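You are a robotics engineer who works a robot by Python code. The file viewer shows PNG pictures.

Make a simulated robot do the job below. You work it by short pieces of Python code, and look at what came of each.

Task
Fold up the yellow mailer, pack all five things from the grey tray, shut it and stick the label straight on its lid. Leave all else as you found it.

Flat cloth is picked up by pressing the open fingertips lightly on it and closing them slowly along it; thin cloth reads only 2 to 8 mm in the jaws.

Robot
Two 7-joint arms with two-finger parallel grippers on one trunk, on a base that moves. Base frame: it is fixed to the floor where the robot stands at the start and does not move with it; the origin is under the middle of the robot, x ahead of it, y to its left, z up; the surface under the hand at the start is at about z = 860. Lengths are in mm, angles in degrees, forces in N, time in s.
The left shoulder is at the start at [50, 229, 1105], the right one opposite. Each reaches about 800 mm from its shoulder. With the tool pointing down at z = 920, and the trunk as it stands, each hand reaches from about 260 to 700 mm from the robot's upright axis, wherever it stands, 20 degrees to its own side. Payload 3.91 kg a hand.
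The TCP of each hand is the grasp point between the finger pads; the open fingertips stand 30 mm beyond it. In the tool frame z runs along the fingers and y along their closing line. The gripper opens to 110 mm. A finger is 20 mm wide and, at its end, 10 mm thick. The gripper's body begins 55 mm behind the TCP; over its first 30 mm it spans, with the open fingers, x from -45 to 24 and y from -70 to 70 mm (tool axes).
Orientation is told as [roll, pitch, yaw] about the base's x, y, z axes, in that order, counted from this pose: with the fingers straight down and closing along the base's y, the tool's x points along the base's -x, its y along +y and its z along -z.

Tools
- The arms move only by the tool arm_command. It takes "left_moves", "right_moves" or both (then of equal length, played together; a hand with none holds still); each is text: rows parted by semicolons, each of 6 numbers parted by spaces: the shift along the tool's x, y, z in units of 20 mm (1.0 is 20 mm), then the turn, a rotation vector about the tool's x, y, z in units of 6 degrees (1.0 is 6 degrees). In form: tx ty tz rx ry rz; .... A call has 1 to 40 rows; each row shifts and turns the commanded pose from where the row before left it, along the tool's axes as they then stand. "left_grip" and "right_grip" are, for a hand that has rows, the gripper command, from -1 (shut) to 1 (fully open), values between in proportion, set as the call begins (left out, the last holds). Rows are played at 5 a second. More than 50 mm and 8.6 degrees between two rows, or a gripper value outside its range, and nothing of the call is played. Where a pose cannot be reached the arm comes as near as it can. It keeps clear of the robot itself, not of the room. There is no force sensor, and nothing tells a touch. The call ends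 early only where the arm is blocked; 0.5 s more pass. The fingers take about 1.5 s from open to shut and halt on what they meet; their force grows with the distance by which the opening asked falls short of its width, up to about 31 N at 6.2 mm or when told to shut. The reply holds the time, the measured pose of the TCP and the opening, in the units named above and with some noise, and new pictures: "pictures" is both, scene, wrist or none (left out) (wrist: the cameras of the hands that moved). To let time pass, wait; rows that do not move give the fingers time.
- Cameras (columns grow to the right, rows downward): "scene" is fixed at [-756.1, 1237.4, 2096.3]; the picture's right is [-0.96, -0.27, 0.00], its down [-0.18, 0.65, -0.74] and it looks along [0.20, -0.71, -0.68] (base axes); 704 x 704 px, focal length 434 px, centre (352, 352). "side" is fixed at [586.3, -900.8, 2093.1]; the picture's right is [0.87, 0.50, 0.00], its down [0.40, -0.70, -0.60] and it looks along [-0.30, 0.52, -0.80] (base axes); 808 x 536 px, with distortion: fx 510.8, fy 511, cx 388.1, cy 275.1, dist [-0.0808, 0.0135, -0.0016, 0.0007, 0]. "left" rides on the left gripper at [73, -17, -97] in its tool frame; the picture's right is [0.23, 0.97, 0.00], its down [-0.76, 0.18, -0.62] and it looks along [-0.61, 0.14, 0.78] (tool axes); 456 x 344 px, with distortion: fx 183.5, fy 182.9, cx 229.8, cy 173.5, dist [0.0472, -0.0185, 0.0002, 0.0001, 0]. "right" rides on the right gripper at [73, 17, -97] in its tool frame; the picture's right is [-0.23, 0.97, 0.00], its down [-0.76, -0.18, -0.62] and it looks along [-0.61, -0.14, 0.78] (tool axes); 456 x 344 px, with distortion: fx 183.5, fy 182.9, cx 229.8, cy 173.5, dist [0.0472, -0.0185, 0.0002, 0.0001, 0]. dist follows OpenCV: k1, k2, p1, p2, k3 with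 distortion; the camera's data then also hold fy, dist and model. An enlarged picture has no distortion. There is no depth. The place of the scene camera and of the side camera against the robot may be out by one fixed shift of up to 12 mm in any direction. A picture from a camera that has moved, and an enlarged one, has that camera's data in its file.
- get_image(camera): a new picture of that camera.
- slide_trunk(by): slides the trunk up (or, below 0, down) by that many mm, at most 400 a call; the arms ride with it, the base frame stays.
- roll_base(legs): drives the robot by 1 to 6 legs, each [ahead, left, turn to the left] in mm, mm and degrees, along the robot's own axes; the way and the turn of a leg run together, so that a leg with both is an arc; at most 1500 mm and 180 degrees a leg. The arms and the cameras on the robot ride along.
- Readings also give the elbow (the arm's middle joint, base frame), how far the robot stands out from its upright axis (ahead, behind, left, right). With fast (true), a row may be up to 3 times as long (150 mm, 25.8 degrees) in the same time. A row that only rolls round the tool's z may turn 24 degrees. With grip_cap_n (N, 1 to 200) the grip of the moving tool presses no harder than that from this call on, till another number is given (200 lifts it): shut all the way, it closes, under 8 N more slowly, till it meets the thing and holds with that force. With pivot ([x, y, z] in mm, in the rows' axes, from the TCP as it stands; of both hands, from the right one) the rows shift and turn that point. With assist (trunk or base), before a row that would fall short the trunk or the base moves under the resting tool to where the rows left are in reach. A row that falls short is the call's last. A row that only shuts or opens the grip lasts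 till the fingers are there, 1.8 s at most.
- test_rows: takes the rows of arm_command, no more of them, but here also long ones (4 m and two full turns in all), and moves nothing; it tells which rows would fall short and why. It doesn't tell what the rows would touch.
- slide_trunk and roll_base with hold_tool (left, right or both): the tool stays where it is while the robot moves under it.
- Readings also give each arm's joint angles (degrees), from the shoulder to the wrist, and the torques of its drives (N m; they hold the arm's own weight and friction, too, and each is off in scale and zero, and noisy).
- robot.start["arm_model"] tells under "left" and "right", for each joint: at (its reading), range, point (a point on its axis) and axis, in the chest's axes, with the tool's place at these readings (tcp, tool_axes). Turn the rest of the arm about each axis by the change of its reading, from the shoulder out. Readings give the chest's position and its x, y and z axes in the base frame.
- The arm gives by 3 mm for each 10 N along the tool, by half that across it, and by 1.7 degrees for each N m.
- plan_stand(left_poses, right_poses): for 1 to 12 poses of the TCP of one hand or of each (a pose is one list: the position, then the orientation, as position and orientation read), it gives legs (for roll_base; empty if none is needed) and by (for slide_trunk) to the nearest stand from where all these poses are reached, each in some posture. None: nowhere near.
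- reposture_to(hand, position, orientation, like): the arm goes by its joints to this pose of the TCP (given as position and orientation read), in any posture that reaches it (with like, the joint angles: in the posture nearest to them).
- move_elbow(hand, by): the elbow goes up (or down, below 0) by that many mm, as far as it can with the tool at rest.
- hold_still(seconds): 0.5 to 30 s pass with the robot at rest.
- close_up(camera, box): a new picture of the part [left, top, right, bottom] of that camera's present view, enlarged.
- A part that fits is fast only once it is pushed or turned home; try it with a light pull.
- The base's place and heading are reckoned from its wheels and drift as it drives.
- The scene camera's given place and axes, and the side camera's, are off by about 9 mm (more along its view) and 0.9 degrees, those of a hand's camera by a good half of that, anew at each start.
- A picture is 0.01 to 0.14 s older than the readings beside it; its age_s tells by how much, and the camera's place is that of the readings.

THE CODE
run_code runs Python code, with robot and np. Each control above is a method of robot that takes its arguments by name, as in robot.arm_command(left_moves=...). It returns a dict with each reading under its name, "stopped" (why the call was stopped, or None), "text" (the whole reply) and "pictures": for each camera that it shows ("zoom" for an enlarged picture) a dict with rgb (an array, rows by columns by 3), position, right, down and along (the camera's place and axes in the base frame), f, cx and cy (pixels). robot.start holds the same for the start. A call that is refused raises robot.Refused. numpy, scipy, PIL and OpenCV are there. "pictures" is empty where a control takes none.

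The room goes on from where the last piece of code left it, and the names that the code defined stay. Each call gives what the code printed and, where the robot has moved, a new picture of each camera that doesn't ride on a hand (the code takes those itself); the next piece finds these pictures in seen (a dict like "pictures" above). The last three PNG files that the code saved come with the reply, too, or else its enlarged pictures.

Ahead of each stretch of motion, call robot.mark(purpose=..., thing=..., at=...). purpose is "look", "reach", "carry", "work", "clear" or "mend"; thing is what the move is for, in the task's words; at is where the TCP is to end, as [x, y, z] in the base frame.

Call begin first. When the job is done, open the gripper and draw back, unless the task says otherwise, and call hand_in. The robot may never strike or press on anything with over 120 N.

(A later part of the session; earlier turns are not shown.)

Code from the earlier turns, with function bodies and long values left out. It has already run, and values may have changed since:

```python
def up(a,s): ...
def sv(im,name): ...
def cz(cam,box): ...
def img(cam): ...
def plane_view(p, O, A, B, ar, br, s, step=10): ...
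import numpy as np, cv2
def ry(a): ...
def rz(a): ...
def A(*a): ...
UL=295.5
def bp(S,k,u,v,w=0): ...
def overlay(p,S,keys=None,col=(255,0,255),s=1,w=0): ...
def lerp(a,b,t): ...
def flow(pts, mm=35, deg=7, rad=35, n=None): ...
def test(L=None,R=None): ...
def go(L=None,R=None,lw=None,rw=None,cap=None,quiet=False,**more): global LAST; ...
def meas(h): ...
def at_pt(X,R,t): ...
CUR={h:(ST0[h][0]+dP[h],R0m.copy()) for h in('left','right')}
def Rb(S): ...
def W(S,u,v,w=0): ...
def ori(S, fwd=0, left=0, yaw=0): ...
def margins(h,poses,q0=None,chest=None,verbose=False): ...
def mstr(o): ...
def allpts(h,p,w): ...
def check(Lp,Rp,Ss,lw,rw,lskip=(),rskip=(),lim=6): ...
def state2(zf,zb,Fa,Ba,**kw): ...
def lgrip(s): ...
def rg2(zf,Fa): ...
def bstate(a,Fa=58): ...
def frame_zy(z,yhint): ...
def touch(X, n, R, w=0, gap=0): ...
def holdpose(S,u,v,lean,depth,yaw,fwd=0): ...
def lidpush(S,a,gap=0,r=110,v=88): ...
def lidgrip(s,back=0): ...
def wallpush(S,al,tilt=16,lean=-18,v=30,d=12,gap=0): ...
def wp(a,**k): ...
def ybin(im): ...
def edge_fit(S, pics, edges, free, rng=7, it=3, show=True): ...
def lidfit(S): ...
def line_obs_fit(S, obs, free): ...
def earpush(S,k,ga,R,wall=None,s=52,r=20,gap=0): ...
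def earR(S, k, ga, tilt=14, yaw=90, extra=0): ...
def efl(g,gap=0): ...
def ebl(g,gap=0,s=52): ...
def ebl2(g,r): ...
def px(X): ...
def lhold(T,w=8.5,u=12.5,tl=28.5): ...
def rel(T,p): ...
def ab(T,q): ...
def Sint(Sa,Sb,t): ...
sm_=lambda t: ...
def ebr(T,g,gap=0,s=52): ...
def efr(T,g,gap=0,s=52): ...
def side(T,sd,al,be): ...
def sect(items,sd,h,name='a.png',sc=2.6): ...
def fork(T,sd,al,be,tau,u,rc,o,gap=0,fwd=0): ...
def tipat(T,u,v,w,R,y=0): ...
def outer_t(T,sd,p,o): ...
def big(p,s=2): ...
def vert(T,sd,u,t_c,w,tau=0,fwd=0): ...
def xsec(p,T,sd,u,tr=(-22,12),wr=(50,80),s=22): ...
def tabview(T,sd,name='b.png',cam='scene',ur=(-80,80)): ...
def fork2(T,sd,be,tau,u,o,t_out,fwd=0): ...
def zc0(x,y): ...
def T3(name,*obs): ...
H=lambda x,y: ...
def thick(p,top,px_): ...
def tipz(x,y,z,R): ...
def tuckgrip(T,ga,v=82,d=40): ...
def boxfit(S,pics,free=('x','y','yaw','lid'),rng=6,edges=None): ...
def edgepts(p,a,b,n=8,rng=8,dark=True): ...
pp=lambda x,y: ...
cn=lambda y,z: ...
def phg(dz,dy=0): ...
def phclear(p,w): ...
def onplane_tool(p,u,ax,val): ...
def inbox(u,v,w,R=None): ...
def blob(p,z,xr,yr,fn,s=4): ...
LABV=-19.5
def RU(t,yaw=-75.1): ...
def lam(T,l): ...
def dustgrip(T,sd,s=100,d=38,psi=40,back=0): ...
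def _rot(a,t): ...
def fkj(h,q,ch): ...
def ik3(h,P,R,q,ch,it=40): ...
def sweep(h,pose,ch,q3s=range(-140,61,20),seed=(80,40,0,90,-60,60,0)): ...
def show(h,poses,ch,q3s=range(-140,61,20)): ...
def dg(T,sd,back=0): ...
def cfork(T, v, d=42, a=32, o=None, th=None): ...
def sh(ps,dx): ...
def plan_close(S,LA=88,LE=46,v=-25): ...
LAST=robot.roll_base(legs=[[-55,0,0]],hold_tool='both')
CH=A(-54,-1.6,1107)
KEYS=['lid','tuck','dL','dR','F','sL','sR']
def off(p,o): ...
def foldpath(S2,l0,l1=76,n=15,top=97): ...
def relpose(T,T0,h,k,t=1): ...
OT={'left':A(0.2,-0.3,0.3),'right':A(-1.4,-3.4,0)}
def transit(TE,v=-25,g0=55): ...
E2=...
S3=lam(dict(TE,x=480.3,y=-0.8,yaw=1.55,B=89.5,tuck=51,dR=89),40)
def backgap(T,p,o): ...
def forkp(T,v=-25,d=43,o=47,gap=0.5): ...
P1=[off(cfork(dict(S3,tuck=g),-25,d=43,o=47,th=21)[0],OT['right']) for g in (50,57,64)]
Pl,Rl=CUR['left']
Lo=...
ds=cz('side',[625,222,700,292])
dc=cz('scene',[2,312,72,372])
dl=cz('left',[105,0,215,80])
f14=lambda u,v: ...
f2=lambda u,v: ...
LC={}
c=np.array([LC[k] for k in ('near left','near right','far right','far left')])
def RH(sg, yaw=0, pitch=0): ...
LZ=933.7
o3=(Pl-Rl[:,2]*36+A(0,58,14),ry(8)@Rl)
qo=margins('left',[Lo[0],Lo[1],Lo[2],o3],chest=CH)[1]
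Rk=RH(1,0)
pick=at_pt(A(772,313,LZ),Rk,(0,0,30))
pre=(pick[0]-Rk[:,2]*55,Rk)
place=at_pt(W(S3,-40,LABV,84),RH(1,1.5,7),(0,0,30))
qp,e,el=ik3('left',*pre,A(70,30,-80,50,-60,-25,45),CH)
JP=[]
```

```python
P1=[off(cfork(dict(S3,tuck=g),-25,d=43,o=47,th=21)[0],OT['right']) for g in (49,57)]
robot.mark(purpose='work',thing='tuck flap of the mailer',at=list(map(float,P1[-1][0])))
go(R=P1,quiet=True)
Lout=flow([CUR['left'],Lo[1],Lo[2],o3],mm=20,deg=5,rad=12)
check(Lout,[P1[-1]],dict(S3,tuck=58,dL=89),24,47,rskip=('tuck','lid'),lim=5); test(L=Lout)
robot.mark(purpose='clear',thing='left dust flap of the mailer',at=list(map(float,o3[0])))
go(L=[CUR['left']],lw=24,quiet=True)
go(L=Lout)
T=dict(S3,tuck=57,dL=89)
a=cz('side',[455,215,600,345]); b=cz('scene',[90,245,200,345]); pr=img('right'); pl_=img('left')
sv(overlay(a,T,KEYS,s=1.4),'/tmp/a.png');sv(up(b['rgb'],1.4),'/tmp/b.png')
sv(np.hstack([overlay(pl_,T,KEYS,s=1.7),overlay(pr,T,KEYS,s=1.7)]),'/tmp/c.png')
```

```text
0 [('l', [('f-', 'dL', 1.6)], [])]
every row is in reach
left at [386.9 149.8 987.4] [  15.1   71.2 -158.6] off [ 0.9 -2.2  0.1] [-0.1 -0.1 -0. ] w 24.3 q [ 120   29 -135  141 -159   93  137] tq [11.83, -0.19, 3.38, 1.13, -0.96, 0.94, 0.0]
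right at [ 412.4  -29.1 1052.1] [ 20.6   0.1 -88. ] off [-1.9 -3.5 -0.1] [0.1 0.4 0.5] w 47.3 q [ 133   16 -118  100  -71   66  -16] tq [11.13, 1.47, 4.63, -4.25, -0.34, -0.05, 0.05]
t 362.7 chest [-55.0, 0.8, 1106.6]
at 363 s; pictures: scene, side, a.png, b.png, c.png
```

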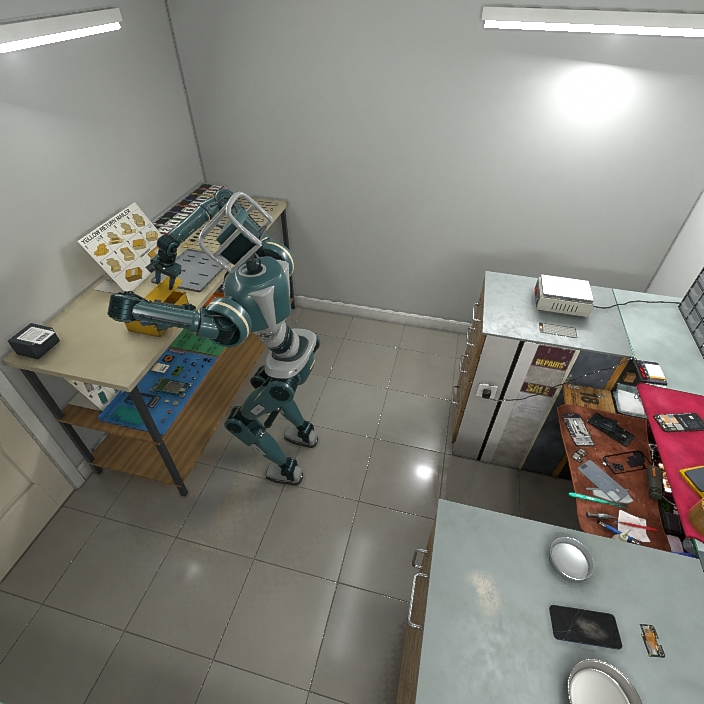

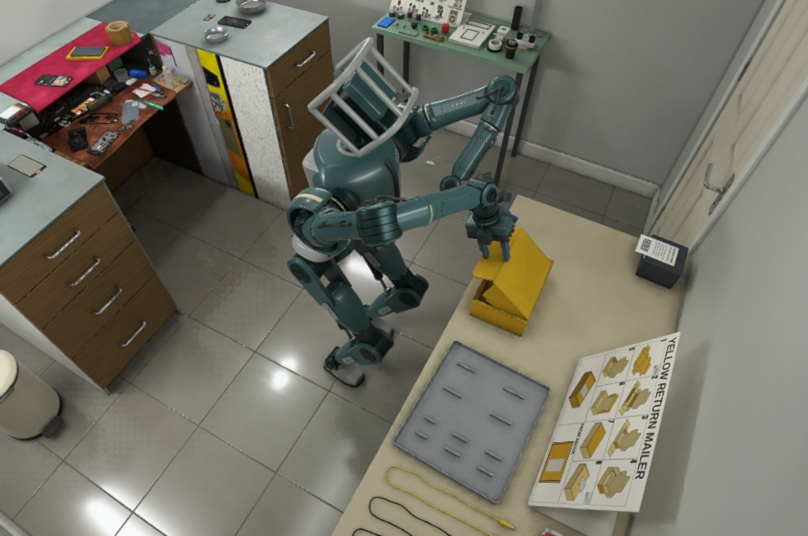

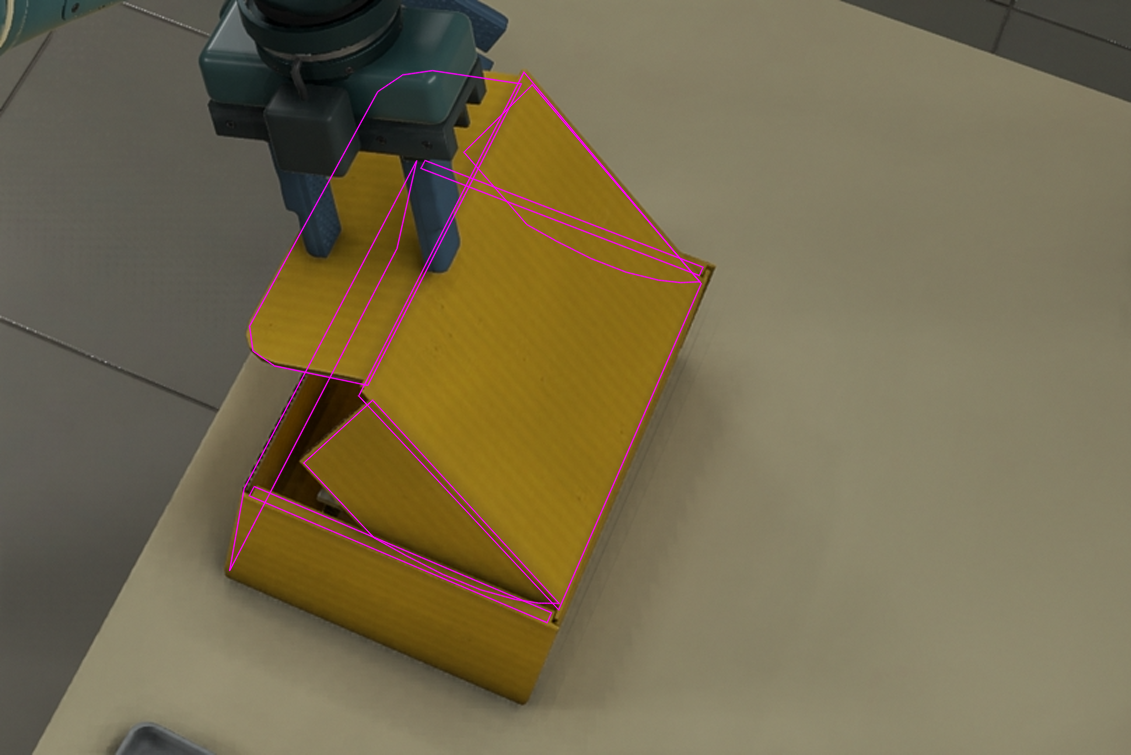

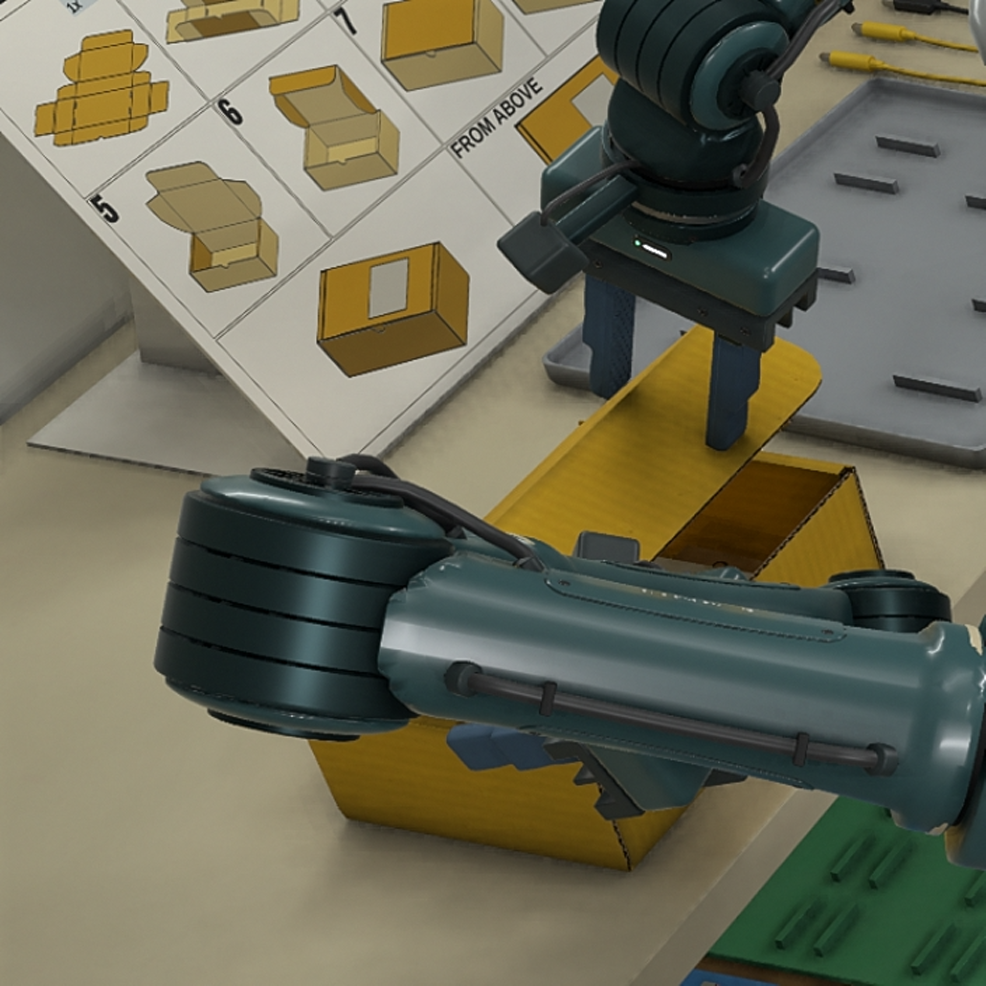

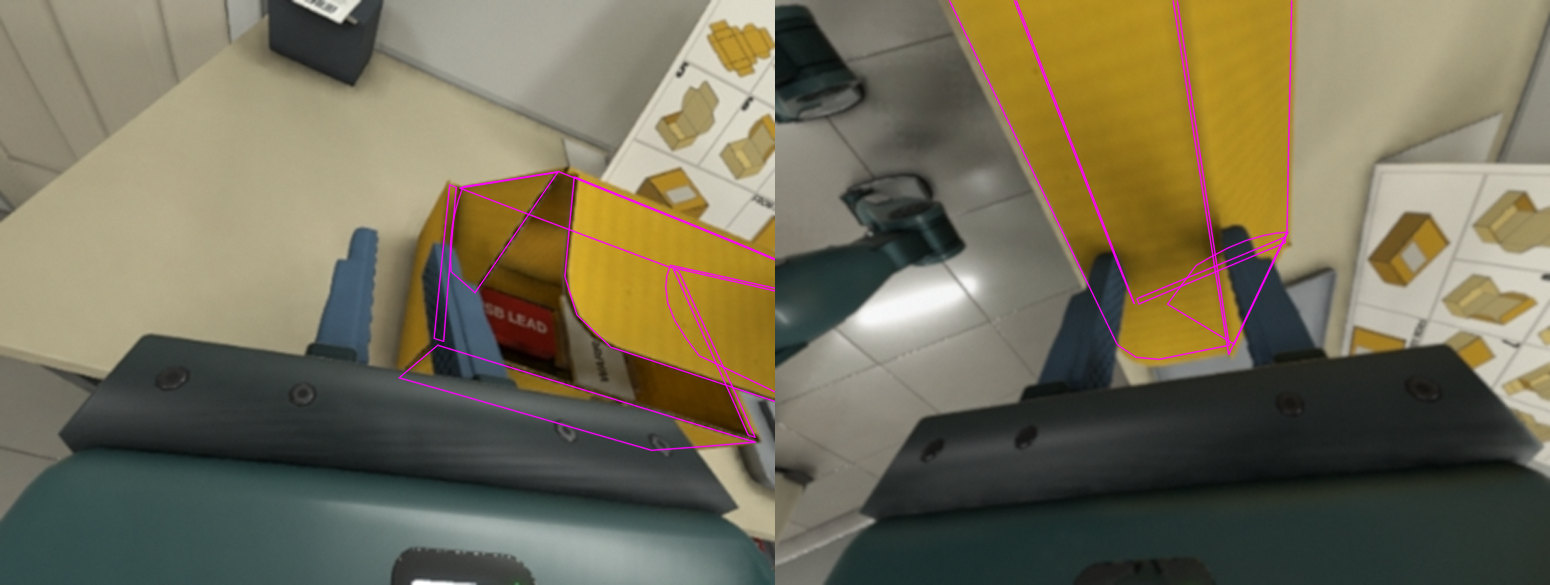

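```python
OT['right']=A(-1.6,-3,0.3)
S3=dict(S3,dL=89,dR=89)
Tq=[dict(lam(S3,l),tuck=g) for l,g in ((40,64),(39.8,71),(39.5,78),(39.2,85),(38.7,92),(38,98),(37,103),(35,106),(32,106),(29,106))]
P2=[off(forkp(T,gap=1.0)[0],OT['right']) for T in Tq]
P2[0]=off(cfork(Tq[0],-25,d=43,o=47,th=22.5)[0],OT['right'])
check(None,P2,Tq,24,47,rskip=('tuck','lid'),lim=6); test(R=P2)
robot.mark(purpose='work',thing='tuck flap of the mailer',at=list(map(float,P2[-1][0])))
go(R=P2)
T=Tq[-1]
a=cz('side',[455,215,600,345]); b=cz('scene',[90,245,200,345]); pr=img('right'); pl_=img('left')
sv(overlay(a,T,KEYS,s=1.4),'/tmp/a.png');sv(overlay(b,T,KEYS,s=1.4),'/tmp/b.png')
sv(np.hstack([overlay(pl_,T,KEYS,s=1.7),overlay(pr,T,KEYS,s=1.7)]),'/tmp/c.png')
```

```text
every row is in reach
left at [386.8 149.7 987.1] [  15.2   71.2 -158.5] off [ 0.8 -2.3 -0.2] [-0.1 -0.1 -0. ] w 24.3 q [ 120   29 -135  141 -159   93  137] tq [12.32, -0.58, 3.24, 0.75, -0.97, 0.86, 0.08]
right at [413.1 -27.6 999.8] [ 41.2   0.  -88.2] off [-3. -3.  0.] [-0.   0.1  0.2] w 47.4 q [ 136   10 -128  117 -105   54   19] tq [9.23, 2.33, 3.26, -3.34, -0.36, 0.18, 0.03]
t 365.2 chest [-55.1, 0.9, 1107.0]
at 365 s; pictures: scene, side, a.png, b.png, c.png
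```

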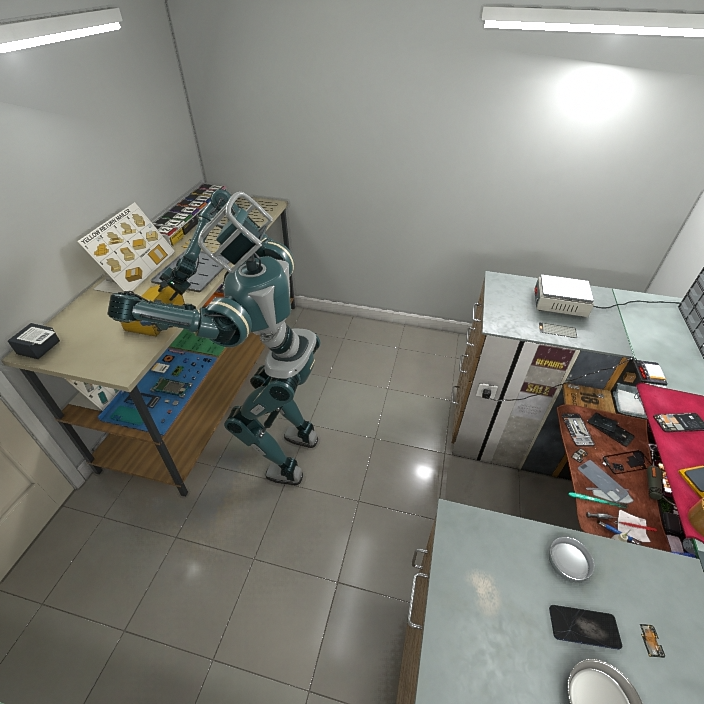

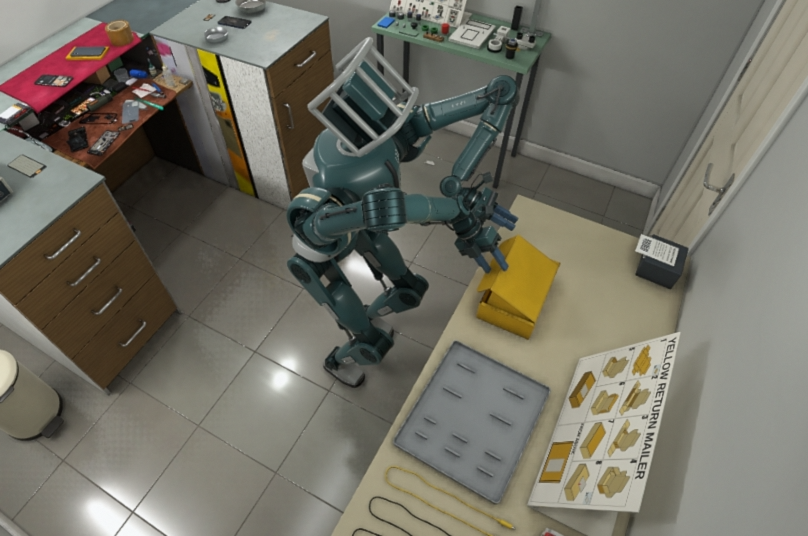

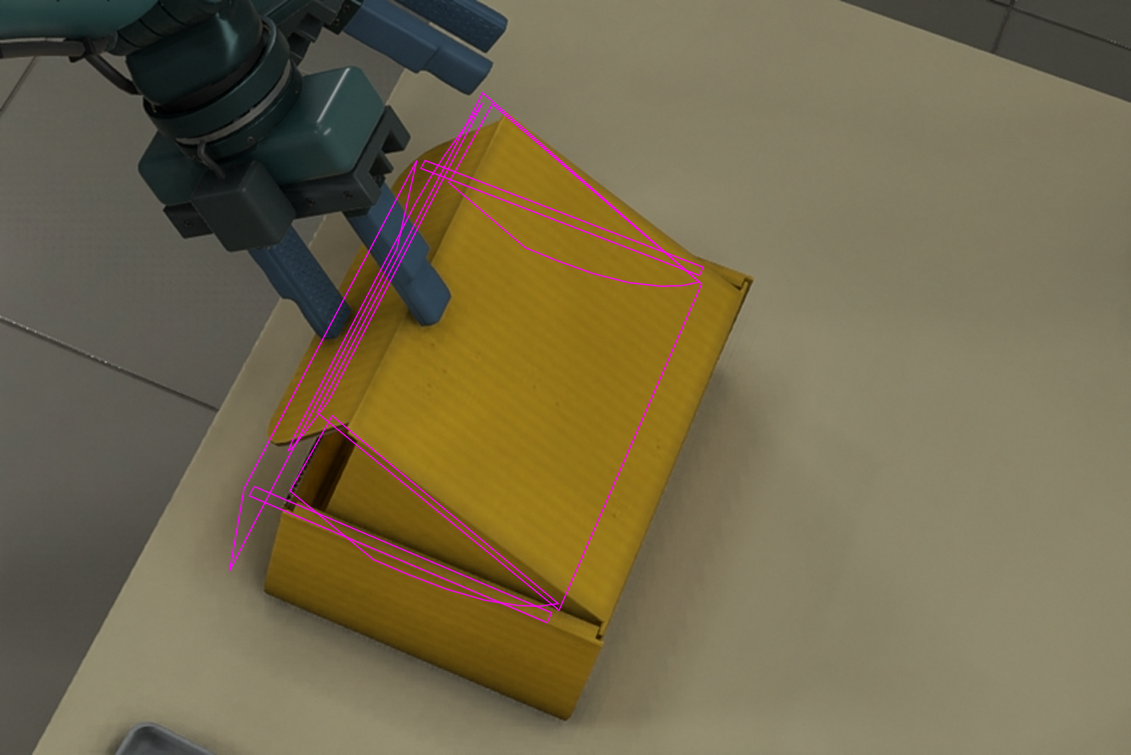

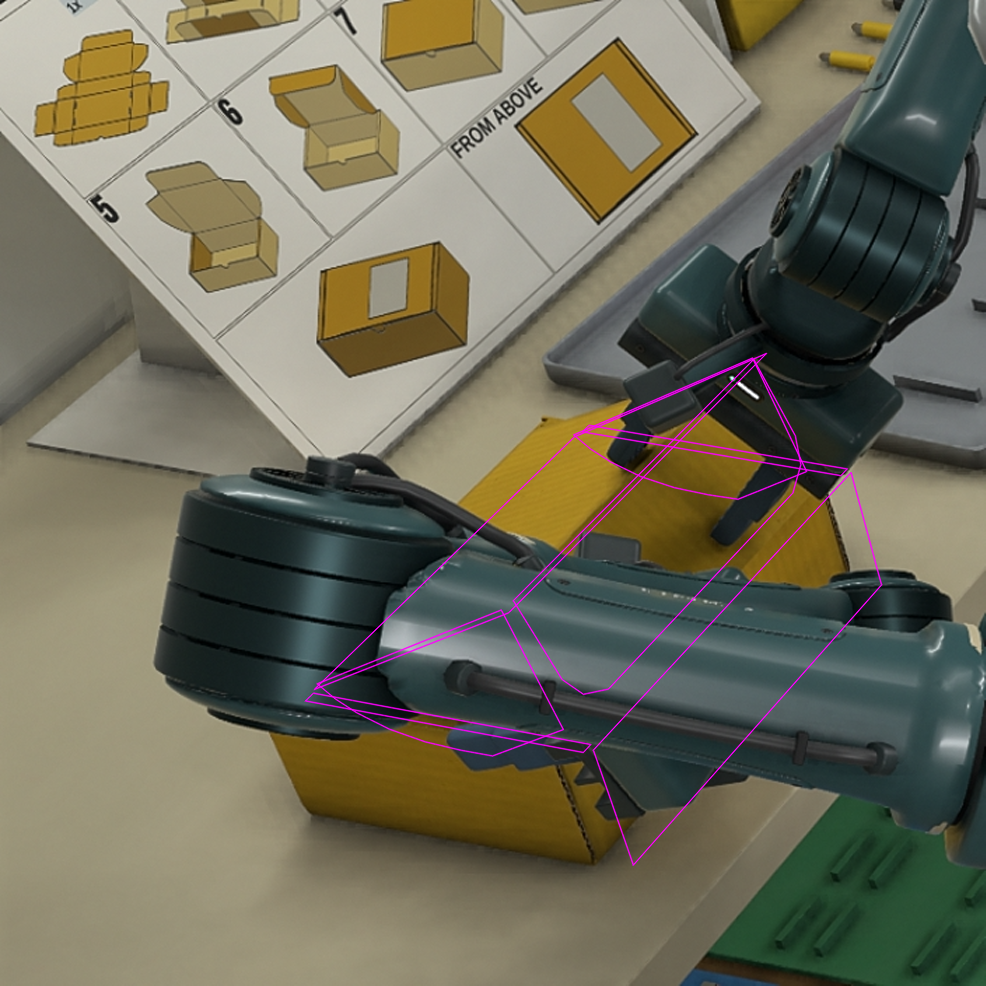

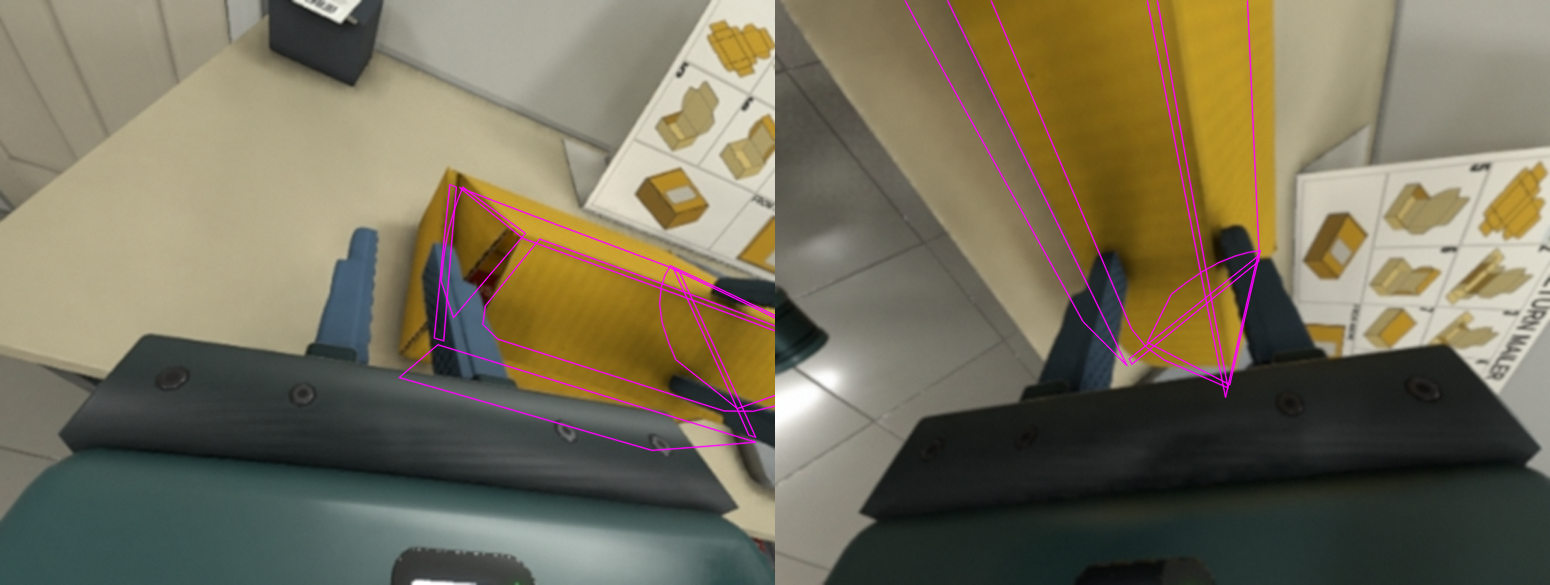

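```python
T0=dict(lam(S3,24),x=497,y=-1,yaw=2,tuck=76)
E3=E2+[('tuck',2,3),('tuck',3,4),('tuck',5,6),('tuck',6,7)]
Sa=edge_fit(T0,[a,b],E3,('x','y','yaw','lid','tuck','B'),rng=8,it=4)
Sc=edge_fit(Sa,[a,b,pr,pl_],E3,('x','y','yaw','lid','tuck','B'),rng=6)
print(180-Sc['B']-Sc['lid'])
a2=cz('side',[465,225,570,345])
sv(overlay(a2,Sc,KEYS+['oR'],s=1.6,w=-1.5),'/tmp/a.png');sv(up(cz('side',[470,275,530,325])['rgb'],1.5),'/tmp/b.png')
sv(np.hstack([overlay(pl_,Sc,KEYS,s=1.7),overlay(pr,Sc,KEYS,s=1.7)]),'/tmp/c.png')
def tuv(T,p,o):
    return [((p[0]+p[1]@A(0,y,30)-W(T,0,0))@Rb(T)).round(1) for y in (-o/2-10,-o/2,o/2)]
print(tuv(Sc,meas('right'),47.4))
for d in (0,43,65): print(d,((bp(Sc,'tuck',UL+d,0,-3)-W(Sc,0,0))@Rb(Sc)).round(1))
```

```text
{'x': 501.1, 'y': 1.5, 'yaw': 2.1, 'lid': 66.2, 'tuck': 75.3, 'B': 90.2} n 99 rms 1.32
{'x': 501.3, 'y': 0.3, 'yaw': 2.0, 'lid': 63.5, 'tuck': 77.0, 'B': 91.3} n 173 rms 1.34
25.20301575119207
[array([-94.7, -24.9,  92.9]), array([-87.2, -24.9,  99.5]), array([-51.6, -25. , 130.7])]
0 [-61.2  -0.  133.6]
43 [-87.8  -0.   99.8]
65 [-101.4   -0.    82.5]
at 365 s; pictures: a.png, b.png, c.png
```

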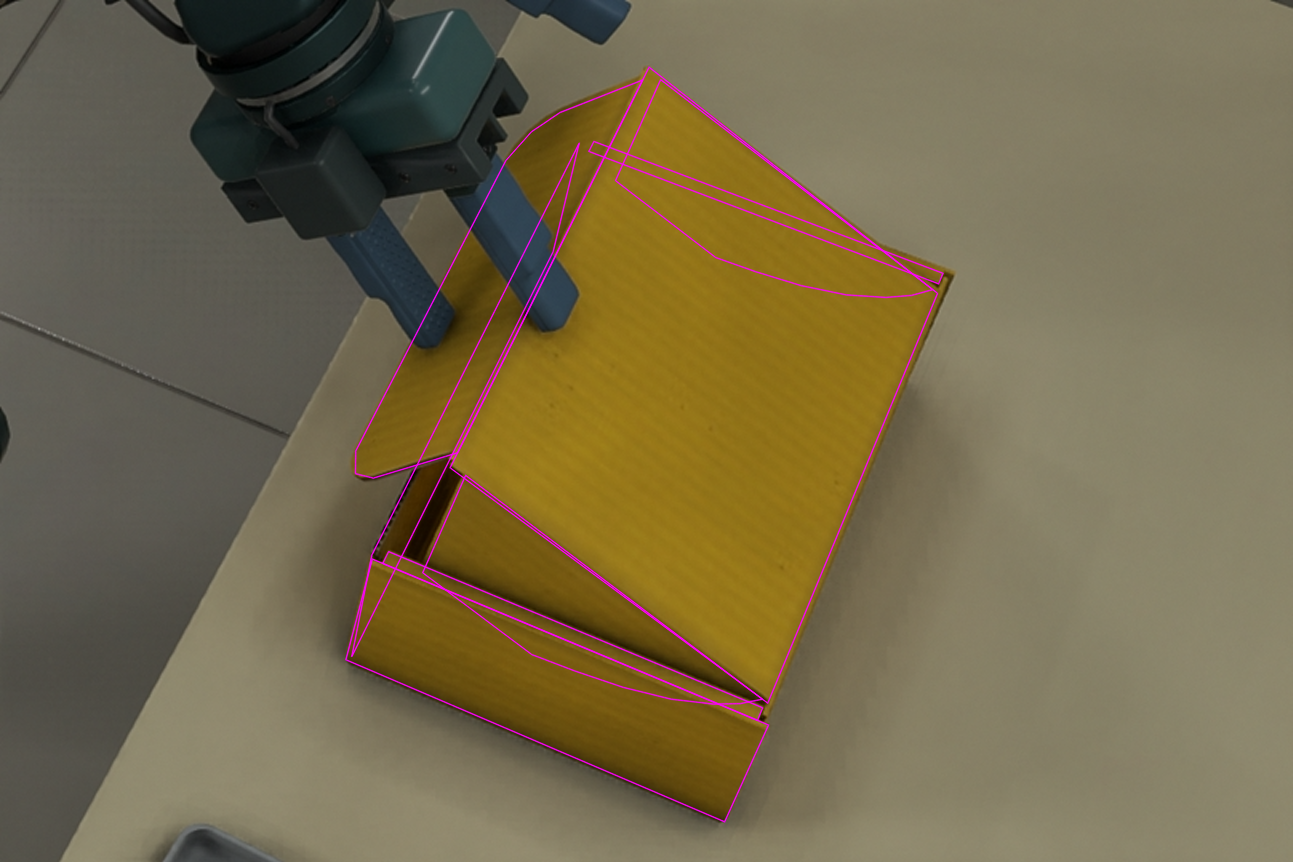

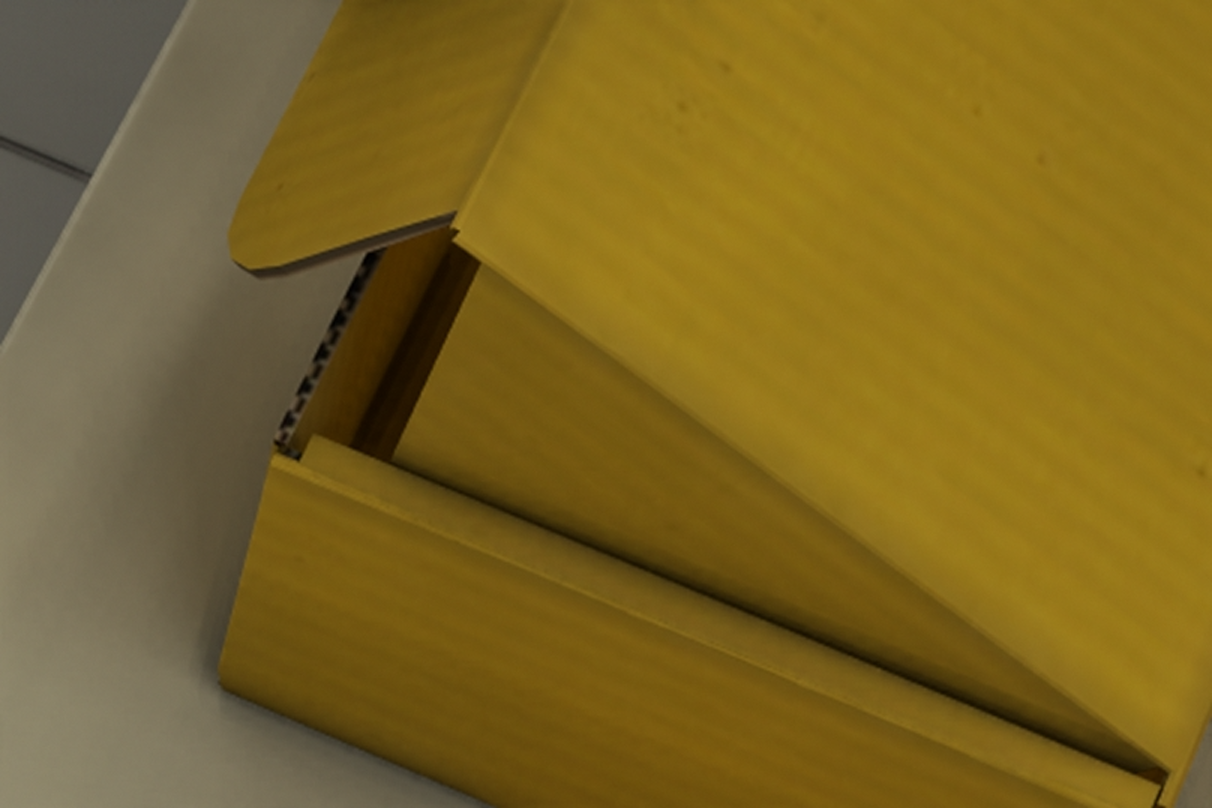

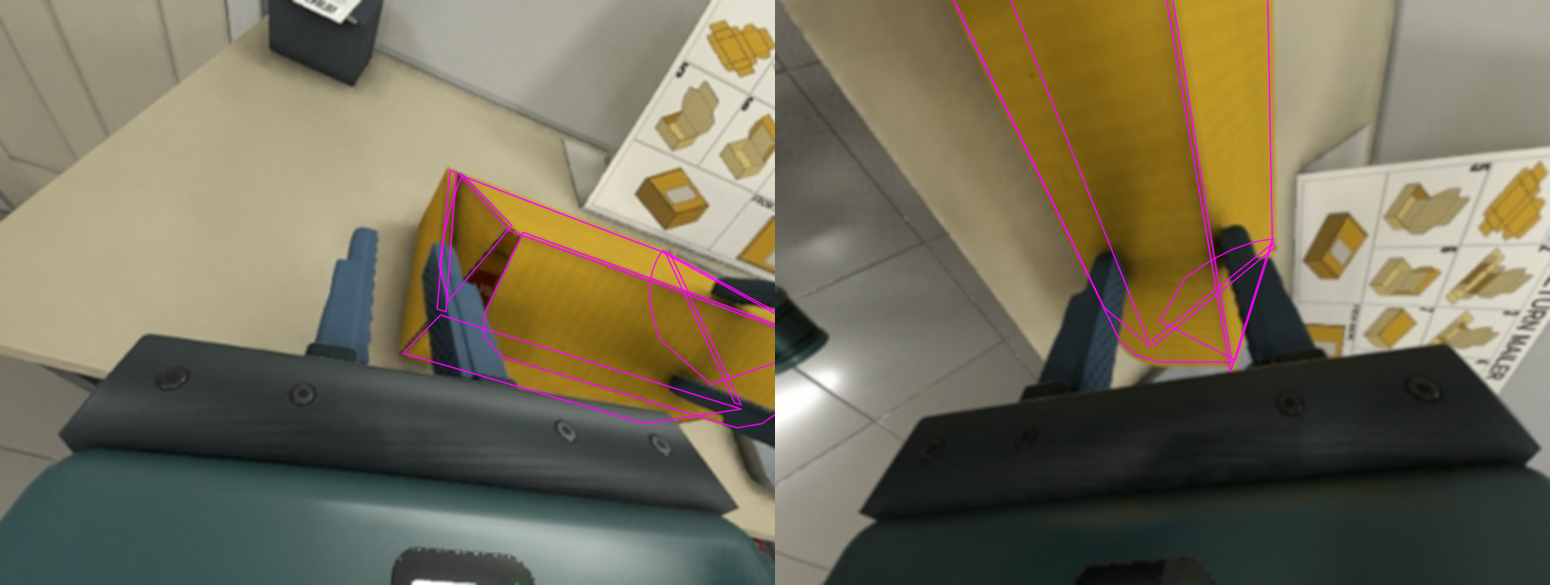

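```python
S4=lam(dict(Sc,x=501.3,y=0.3,yaw=2.0,B=90.8,tuck=76.5),25)
RWl=ori(S4,0,0,90); WT=72.3
def wl(w,u=12,v=121.5): return at_pt(W(S4,u,v,w),RWl,(0,0,30))
hovL=wl(WT+12)
m1=(A(425,185,1000),lerp(CUR['left'],hovL,0.4)[1]); m2=(A(490,165,1005),lerp(CUR['left'],hovL,0.9)[1])
pathL=flow([CUR['left'],m1,m2,(hovL[0]+A(0,6,14),RWl),hovL],mm=30,deg=8,rad=25)
print(len(pathL)); check(pathL,None,S4,78,47,rskip=('tuck','lid'),lim=8)
check([wl(WT)],None,S4,78,47,rskip=('tuck','lid'),lim=8)
print(mstr(margins('left',pathL[::2]+[wl(WT-10)],chest=CH))); test(L=pathL+[wl(WT-12)])
for l,g in ((25,77),(26.5,83),(28,91),(28.5,99),(28,106),(21,106)):
    T=dict(lam(S4,l),tuck=g); p,th,a_=forkp(T,gap=1.5); print(l,g,round(th,1),round(a_,1),p[0].round(1),((bp(T,'tuck',UL+65,0,-3)-W(T,0,0))@Rb(T)).round(1))
print(meas('right')[0])
```

```text
15
14 [('l', [('f-', 'lid', 4.6), ('f-', 'dL', 4.4), ('f+', 'lid', 3.2), ('f+', 'dL', 2.4)], [])]
0 [('l', [('f-', 'lid', 4.2), ('f-', 'oL', 1.5), ('f-', 'sL', 0.0), ('f-', 'iL', 1.5), ('f-', 'eBL', 6.5), ('f-', 'dL', 2.9), ('f+', 'lid', 3.2), ('f+', 'oL', 1.5), ('f+', 'sL', 0.0), ('f+', 'iL', 1.5), ('f+', 'eFL', 6.9), ('f+', 'dL', 2.2)], [])]
0/j4:2 0/j3:1 0/j3:1 0/j3:1 0/j3:11 0/j3:18 0/j3:22 0/j3:23 0/j3:23 | [ 113.   17. -124.   69.  -59.   75.  -47.]
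every row is in reach
25 77 46.5 3.8 [409.4 -27.9 999.1] [-100.8   -0.    82. ]
26.5 83 49.0 5.1 [ 412.2  -27.8 1000.2] [-95.   -0.   82.4]
28 91 50.3 8.8 [ 417.2  -27.7 1000.9] [-87.   0.  82.]
28.5 99 48.0 16.2 [ 424.4  -27.4 1000. ] [-78.6   0.   79.6]
28 106 44.2 24.8 [431.6 -27.1 997.5] [-71.1   0.   75.9]
21 106 51.2 24.8 [424.7 -27.4 979.2] [-70.8  -0.   58.1]
[413.1 -27.6 999.8]
at 365 s; pictures: scene, side
```

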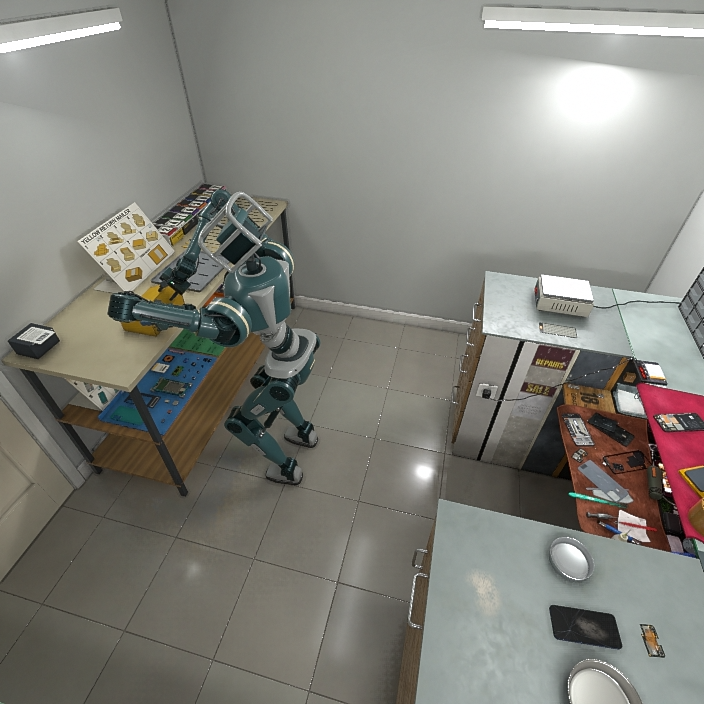

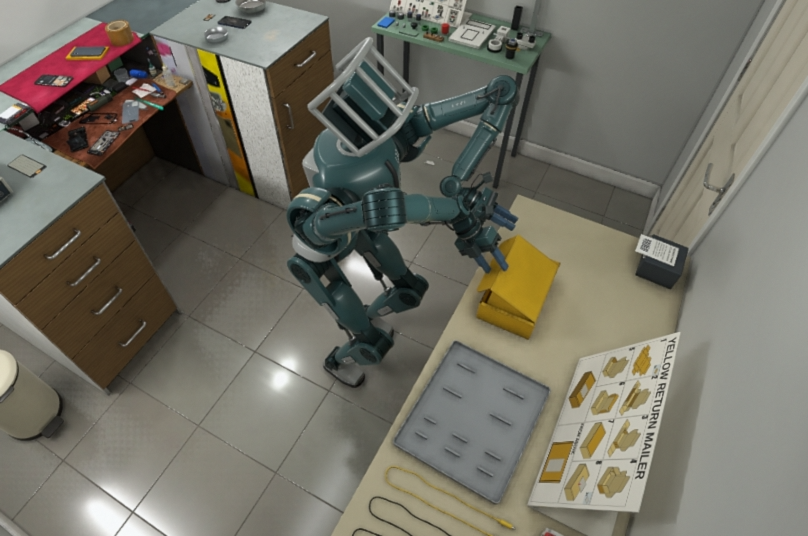

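```python
robot.mark(purpose='reach',thing='left wall of the mailer, to hold it still',at=list(map(float,wl(WT)[0])))
go(L=pathL,lw=78)
pl_=img('left'); b=cz('scene',[90,255,190,345])
sv(overlay(pl_,S4,KEYS+['oL'],s=2.4),'/tmp/c.png'); sv(overlay(b,S4,KEYS+['oL'],s=1.4),'/tmp/b.png')
sv(plane_view(pl_,W(S4,0,0,WT),-Rb(S4)[:,1],-Rb(S4)[:,0],(-150,-80),(-90,90),5,step=10),'/tmp/a.png')
print(tuv(S4,meas('left'),78))
```

```text
left at [509.  121.1 978.1] [-0.2  0.  91.9] off [-0.1 -1.   1.7] [ 0.  -0.2 -0.1] w 77.6 q [ 111   18 -117   68  -64   81  -45] tq [17.93, -0.26, 4.18, -2.29, 0.11, 0.12, -0.04]
right at [ 413.   -27.8 1000. ] [ 40.9   0.1 -88.2] off [-3.1 -3.2  0.2] [0.1 0.4 0.3] w 47.4 q [ 136   10 -128  116 -105   54   19] tq [9.95, 1.84, 3.42, -3.99, -0.46, 0.26, 0.01]
t 368.8 chest [-55.1, 0.8, 1106.9]
[array([ 61. , 120.4,  86.2]), array([ 51. , 120.4,  86.1]), array([-27. , 120.5,  85.9])]
at 369 s; pictures: scene, side, c.png, b.png, a.png
```

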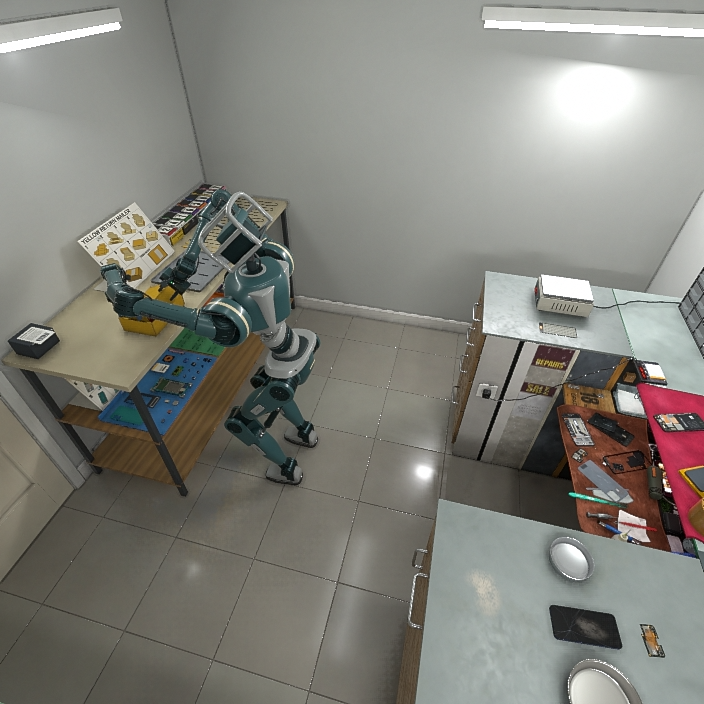

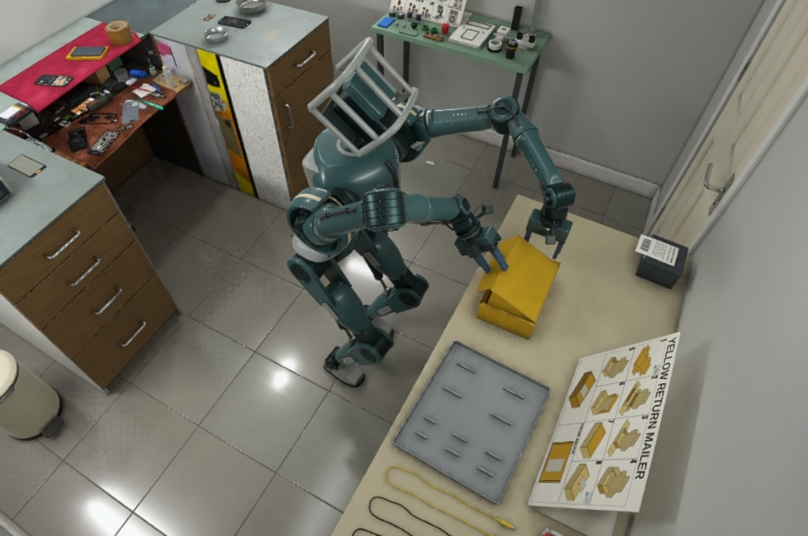

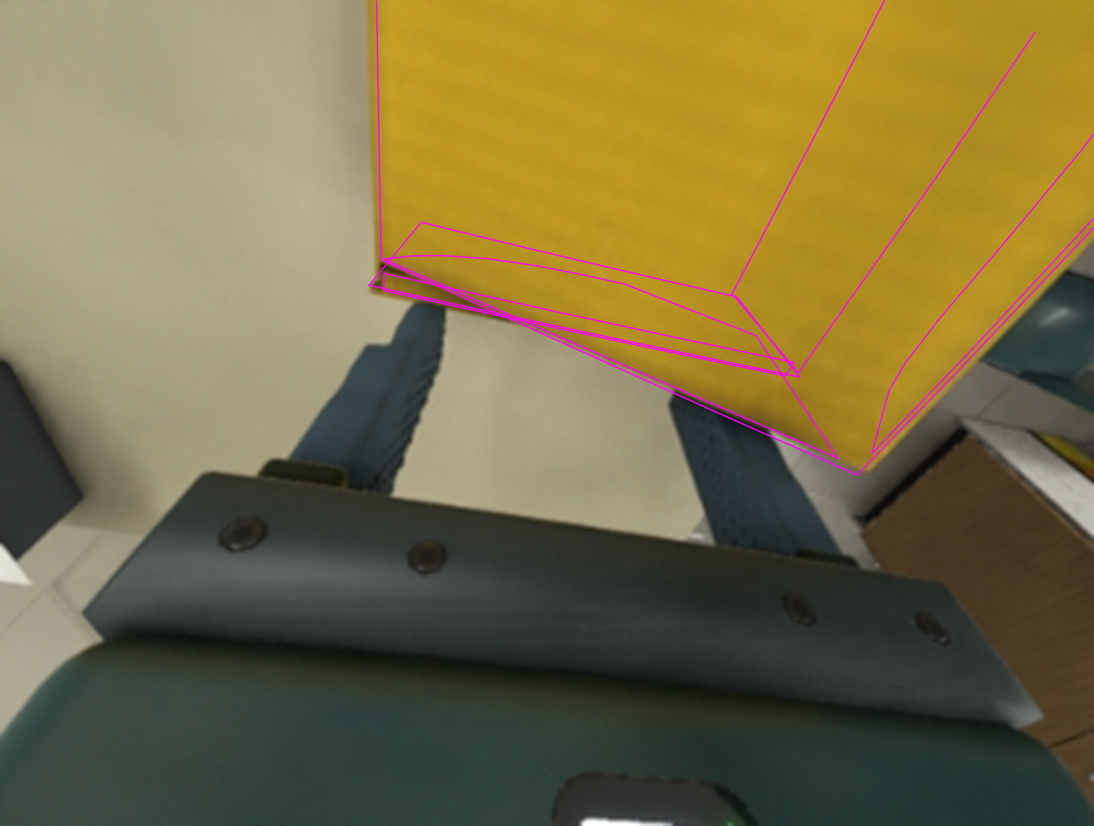

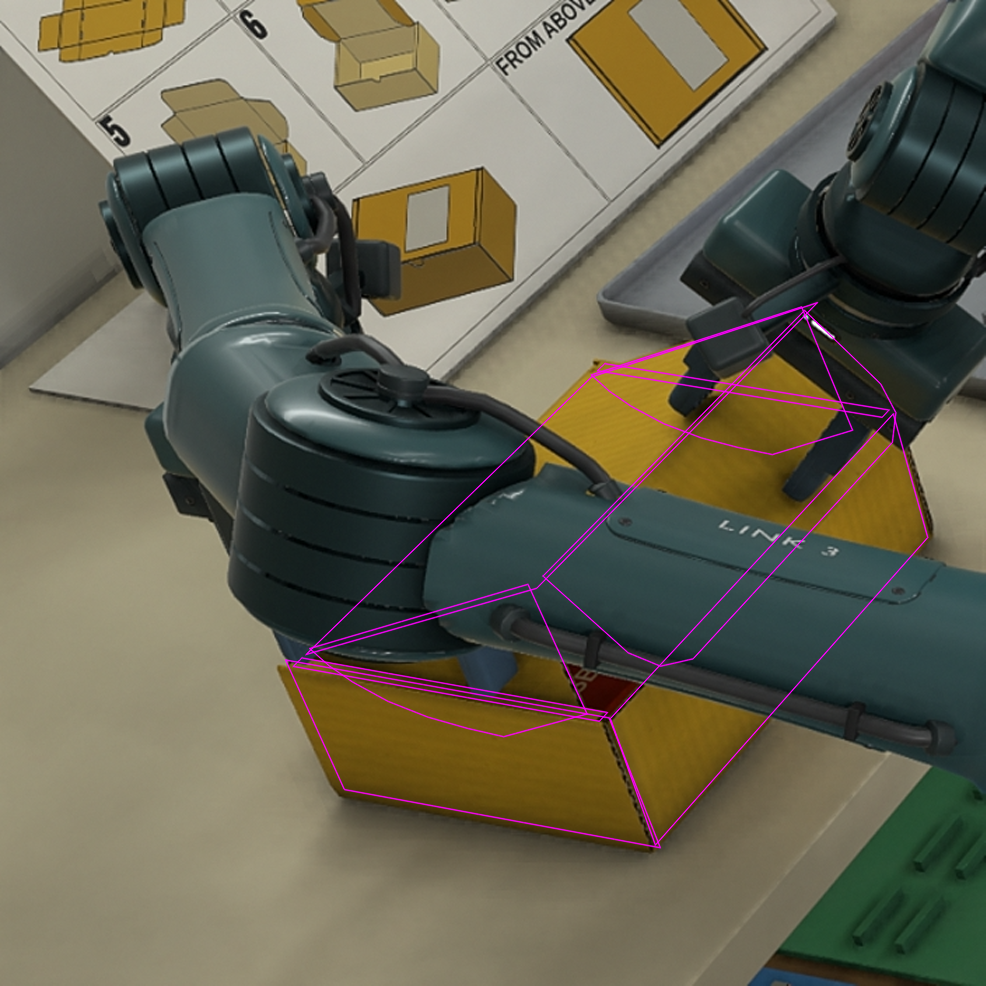

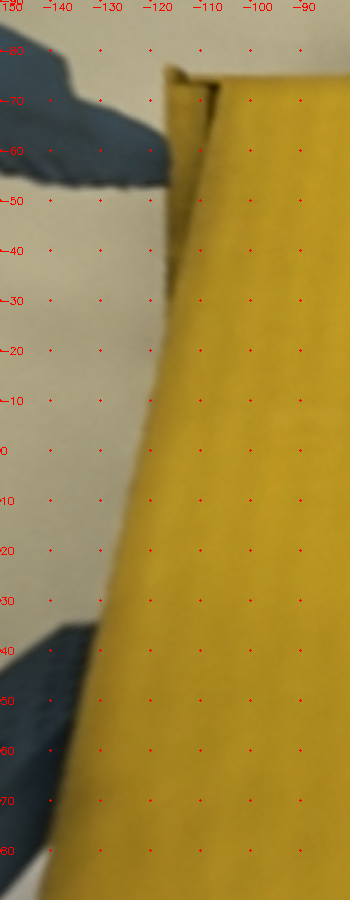

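```python
tq0=np.array(LAST['left_joint torques'])
robot.mark(purpose='work',thing='left wall of the mailer, to hold it still',at=list(map(float,wl(WT)[0])))
go(L=[wl(WT+2,v=121.3),wl(WT-5,v=121.3),wl(WT-12,v=121.3)])
print(tuv(S4,meas('left'),78)); print(tuv(S4,meas('right'),47.4))
def force(h,tq0):
    q=np.array(LAST[h+'_joint angles'],float); J=fkj(h,q,CH)[2]; dt=np.array(LAST[h+'_joint torques'])-tq0
    return np.linalg.lstsq(J[:3].T/1000,-dt,rcond=None)[0].round(1)
print(force('left',tq0))
pl_=img('left'); a2=cz('side',[465,225,570,345])
sv(overlay(pl_,S4,KEYS+['oL'],s=2.4),'/tmp/c.png'); sv(overlay(a2,S4,KEYS+['oR'],s=1.6,w=-1.5),'/tmp/a.png')
```

```text
left at [508.8 121.1 964.2] [-0.2  0.4 92. ] off [-0.3 -0.8 11.8] [-0.4 -0.2  0. ] w 77.6 q [ 110   19 -117   68  -64   79  -45] tq [7.15, -0.63, 0.37, 1.0, -0.08, -0.15, 0.02]
right at [ 411.2  -28.  1001. ] [ 41.2   0.1 -88.2] off [-4.9 -3.4  1.2] [0.1 0.1 0.2] w 47.4 q [ 136   10 -128  116 -105   54   19] tq [9.6, 1.45, 3.26, -3.75, -0.52, 0.27, 0.07]
t 369.7 chest [-56.3, -0.5, 1107.3]
[array([ 60.8, 120.3,  72.3]), array([ 50.8, 120.3,  72.2]), array([-27.2, 120.3,  72. ])]
[array([-96.6, -25. ,  94.1]), array([-89.1, -25.1, 100.7]), array([-53.4, -25.3, 131.9])]
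[ 0.6  1.  19.8]
at 370 s; pictures: scene, side, c.png, a.png
```

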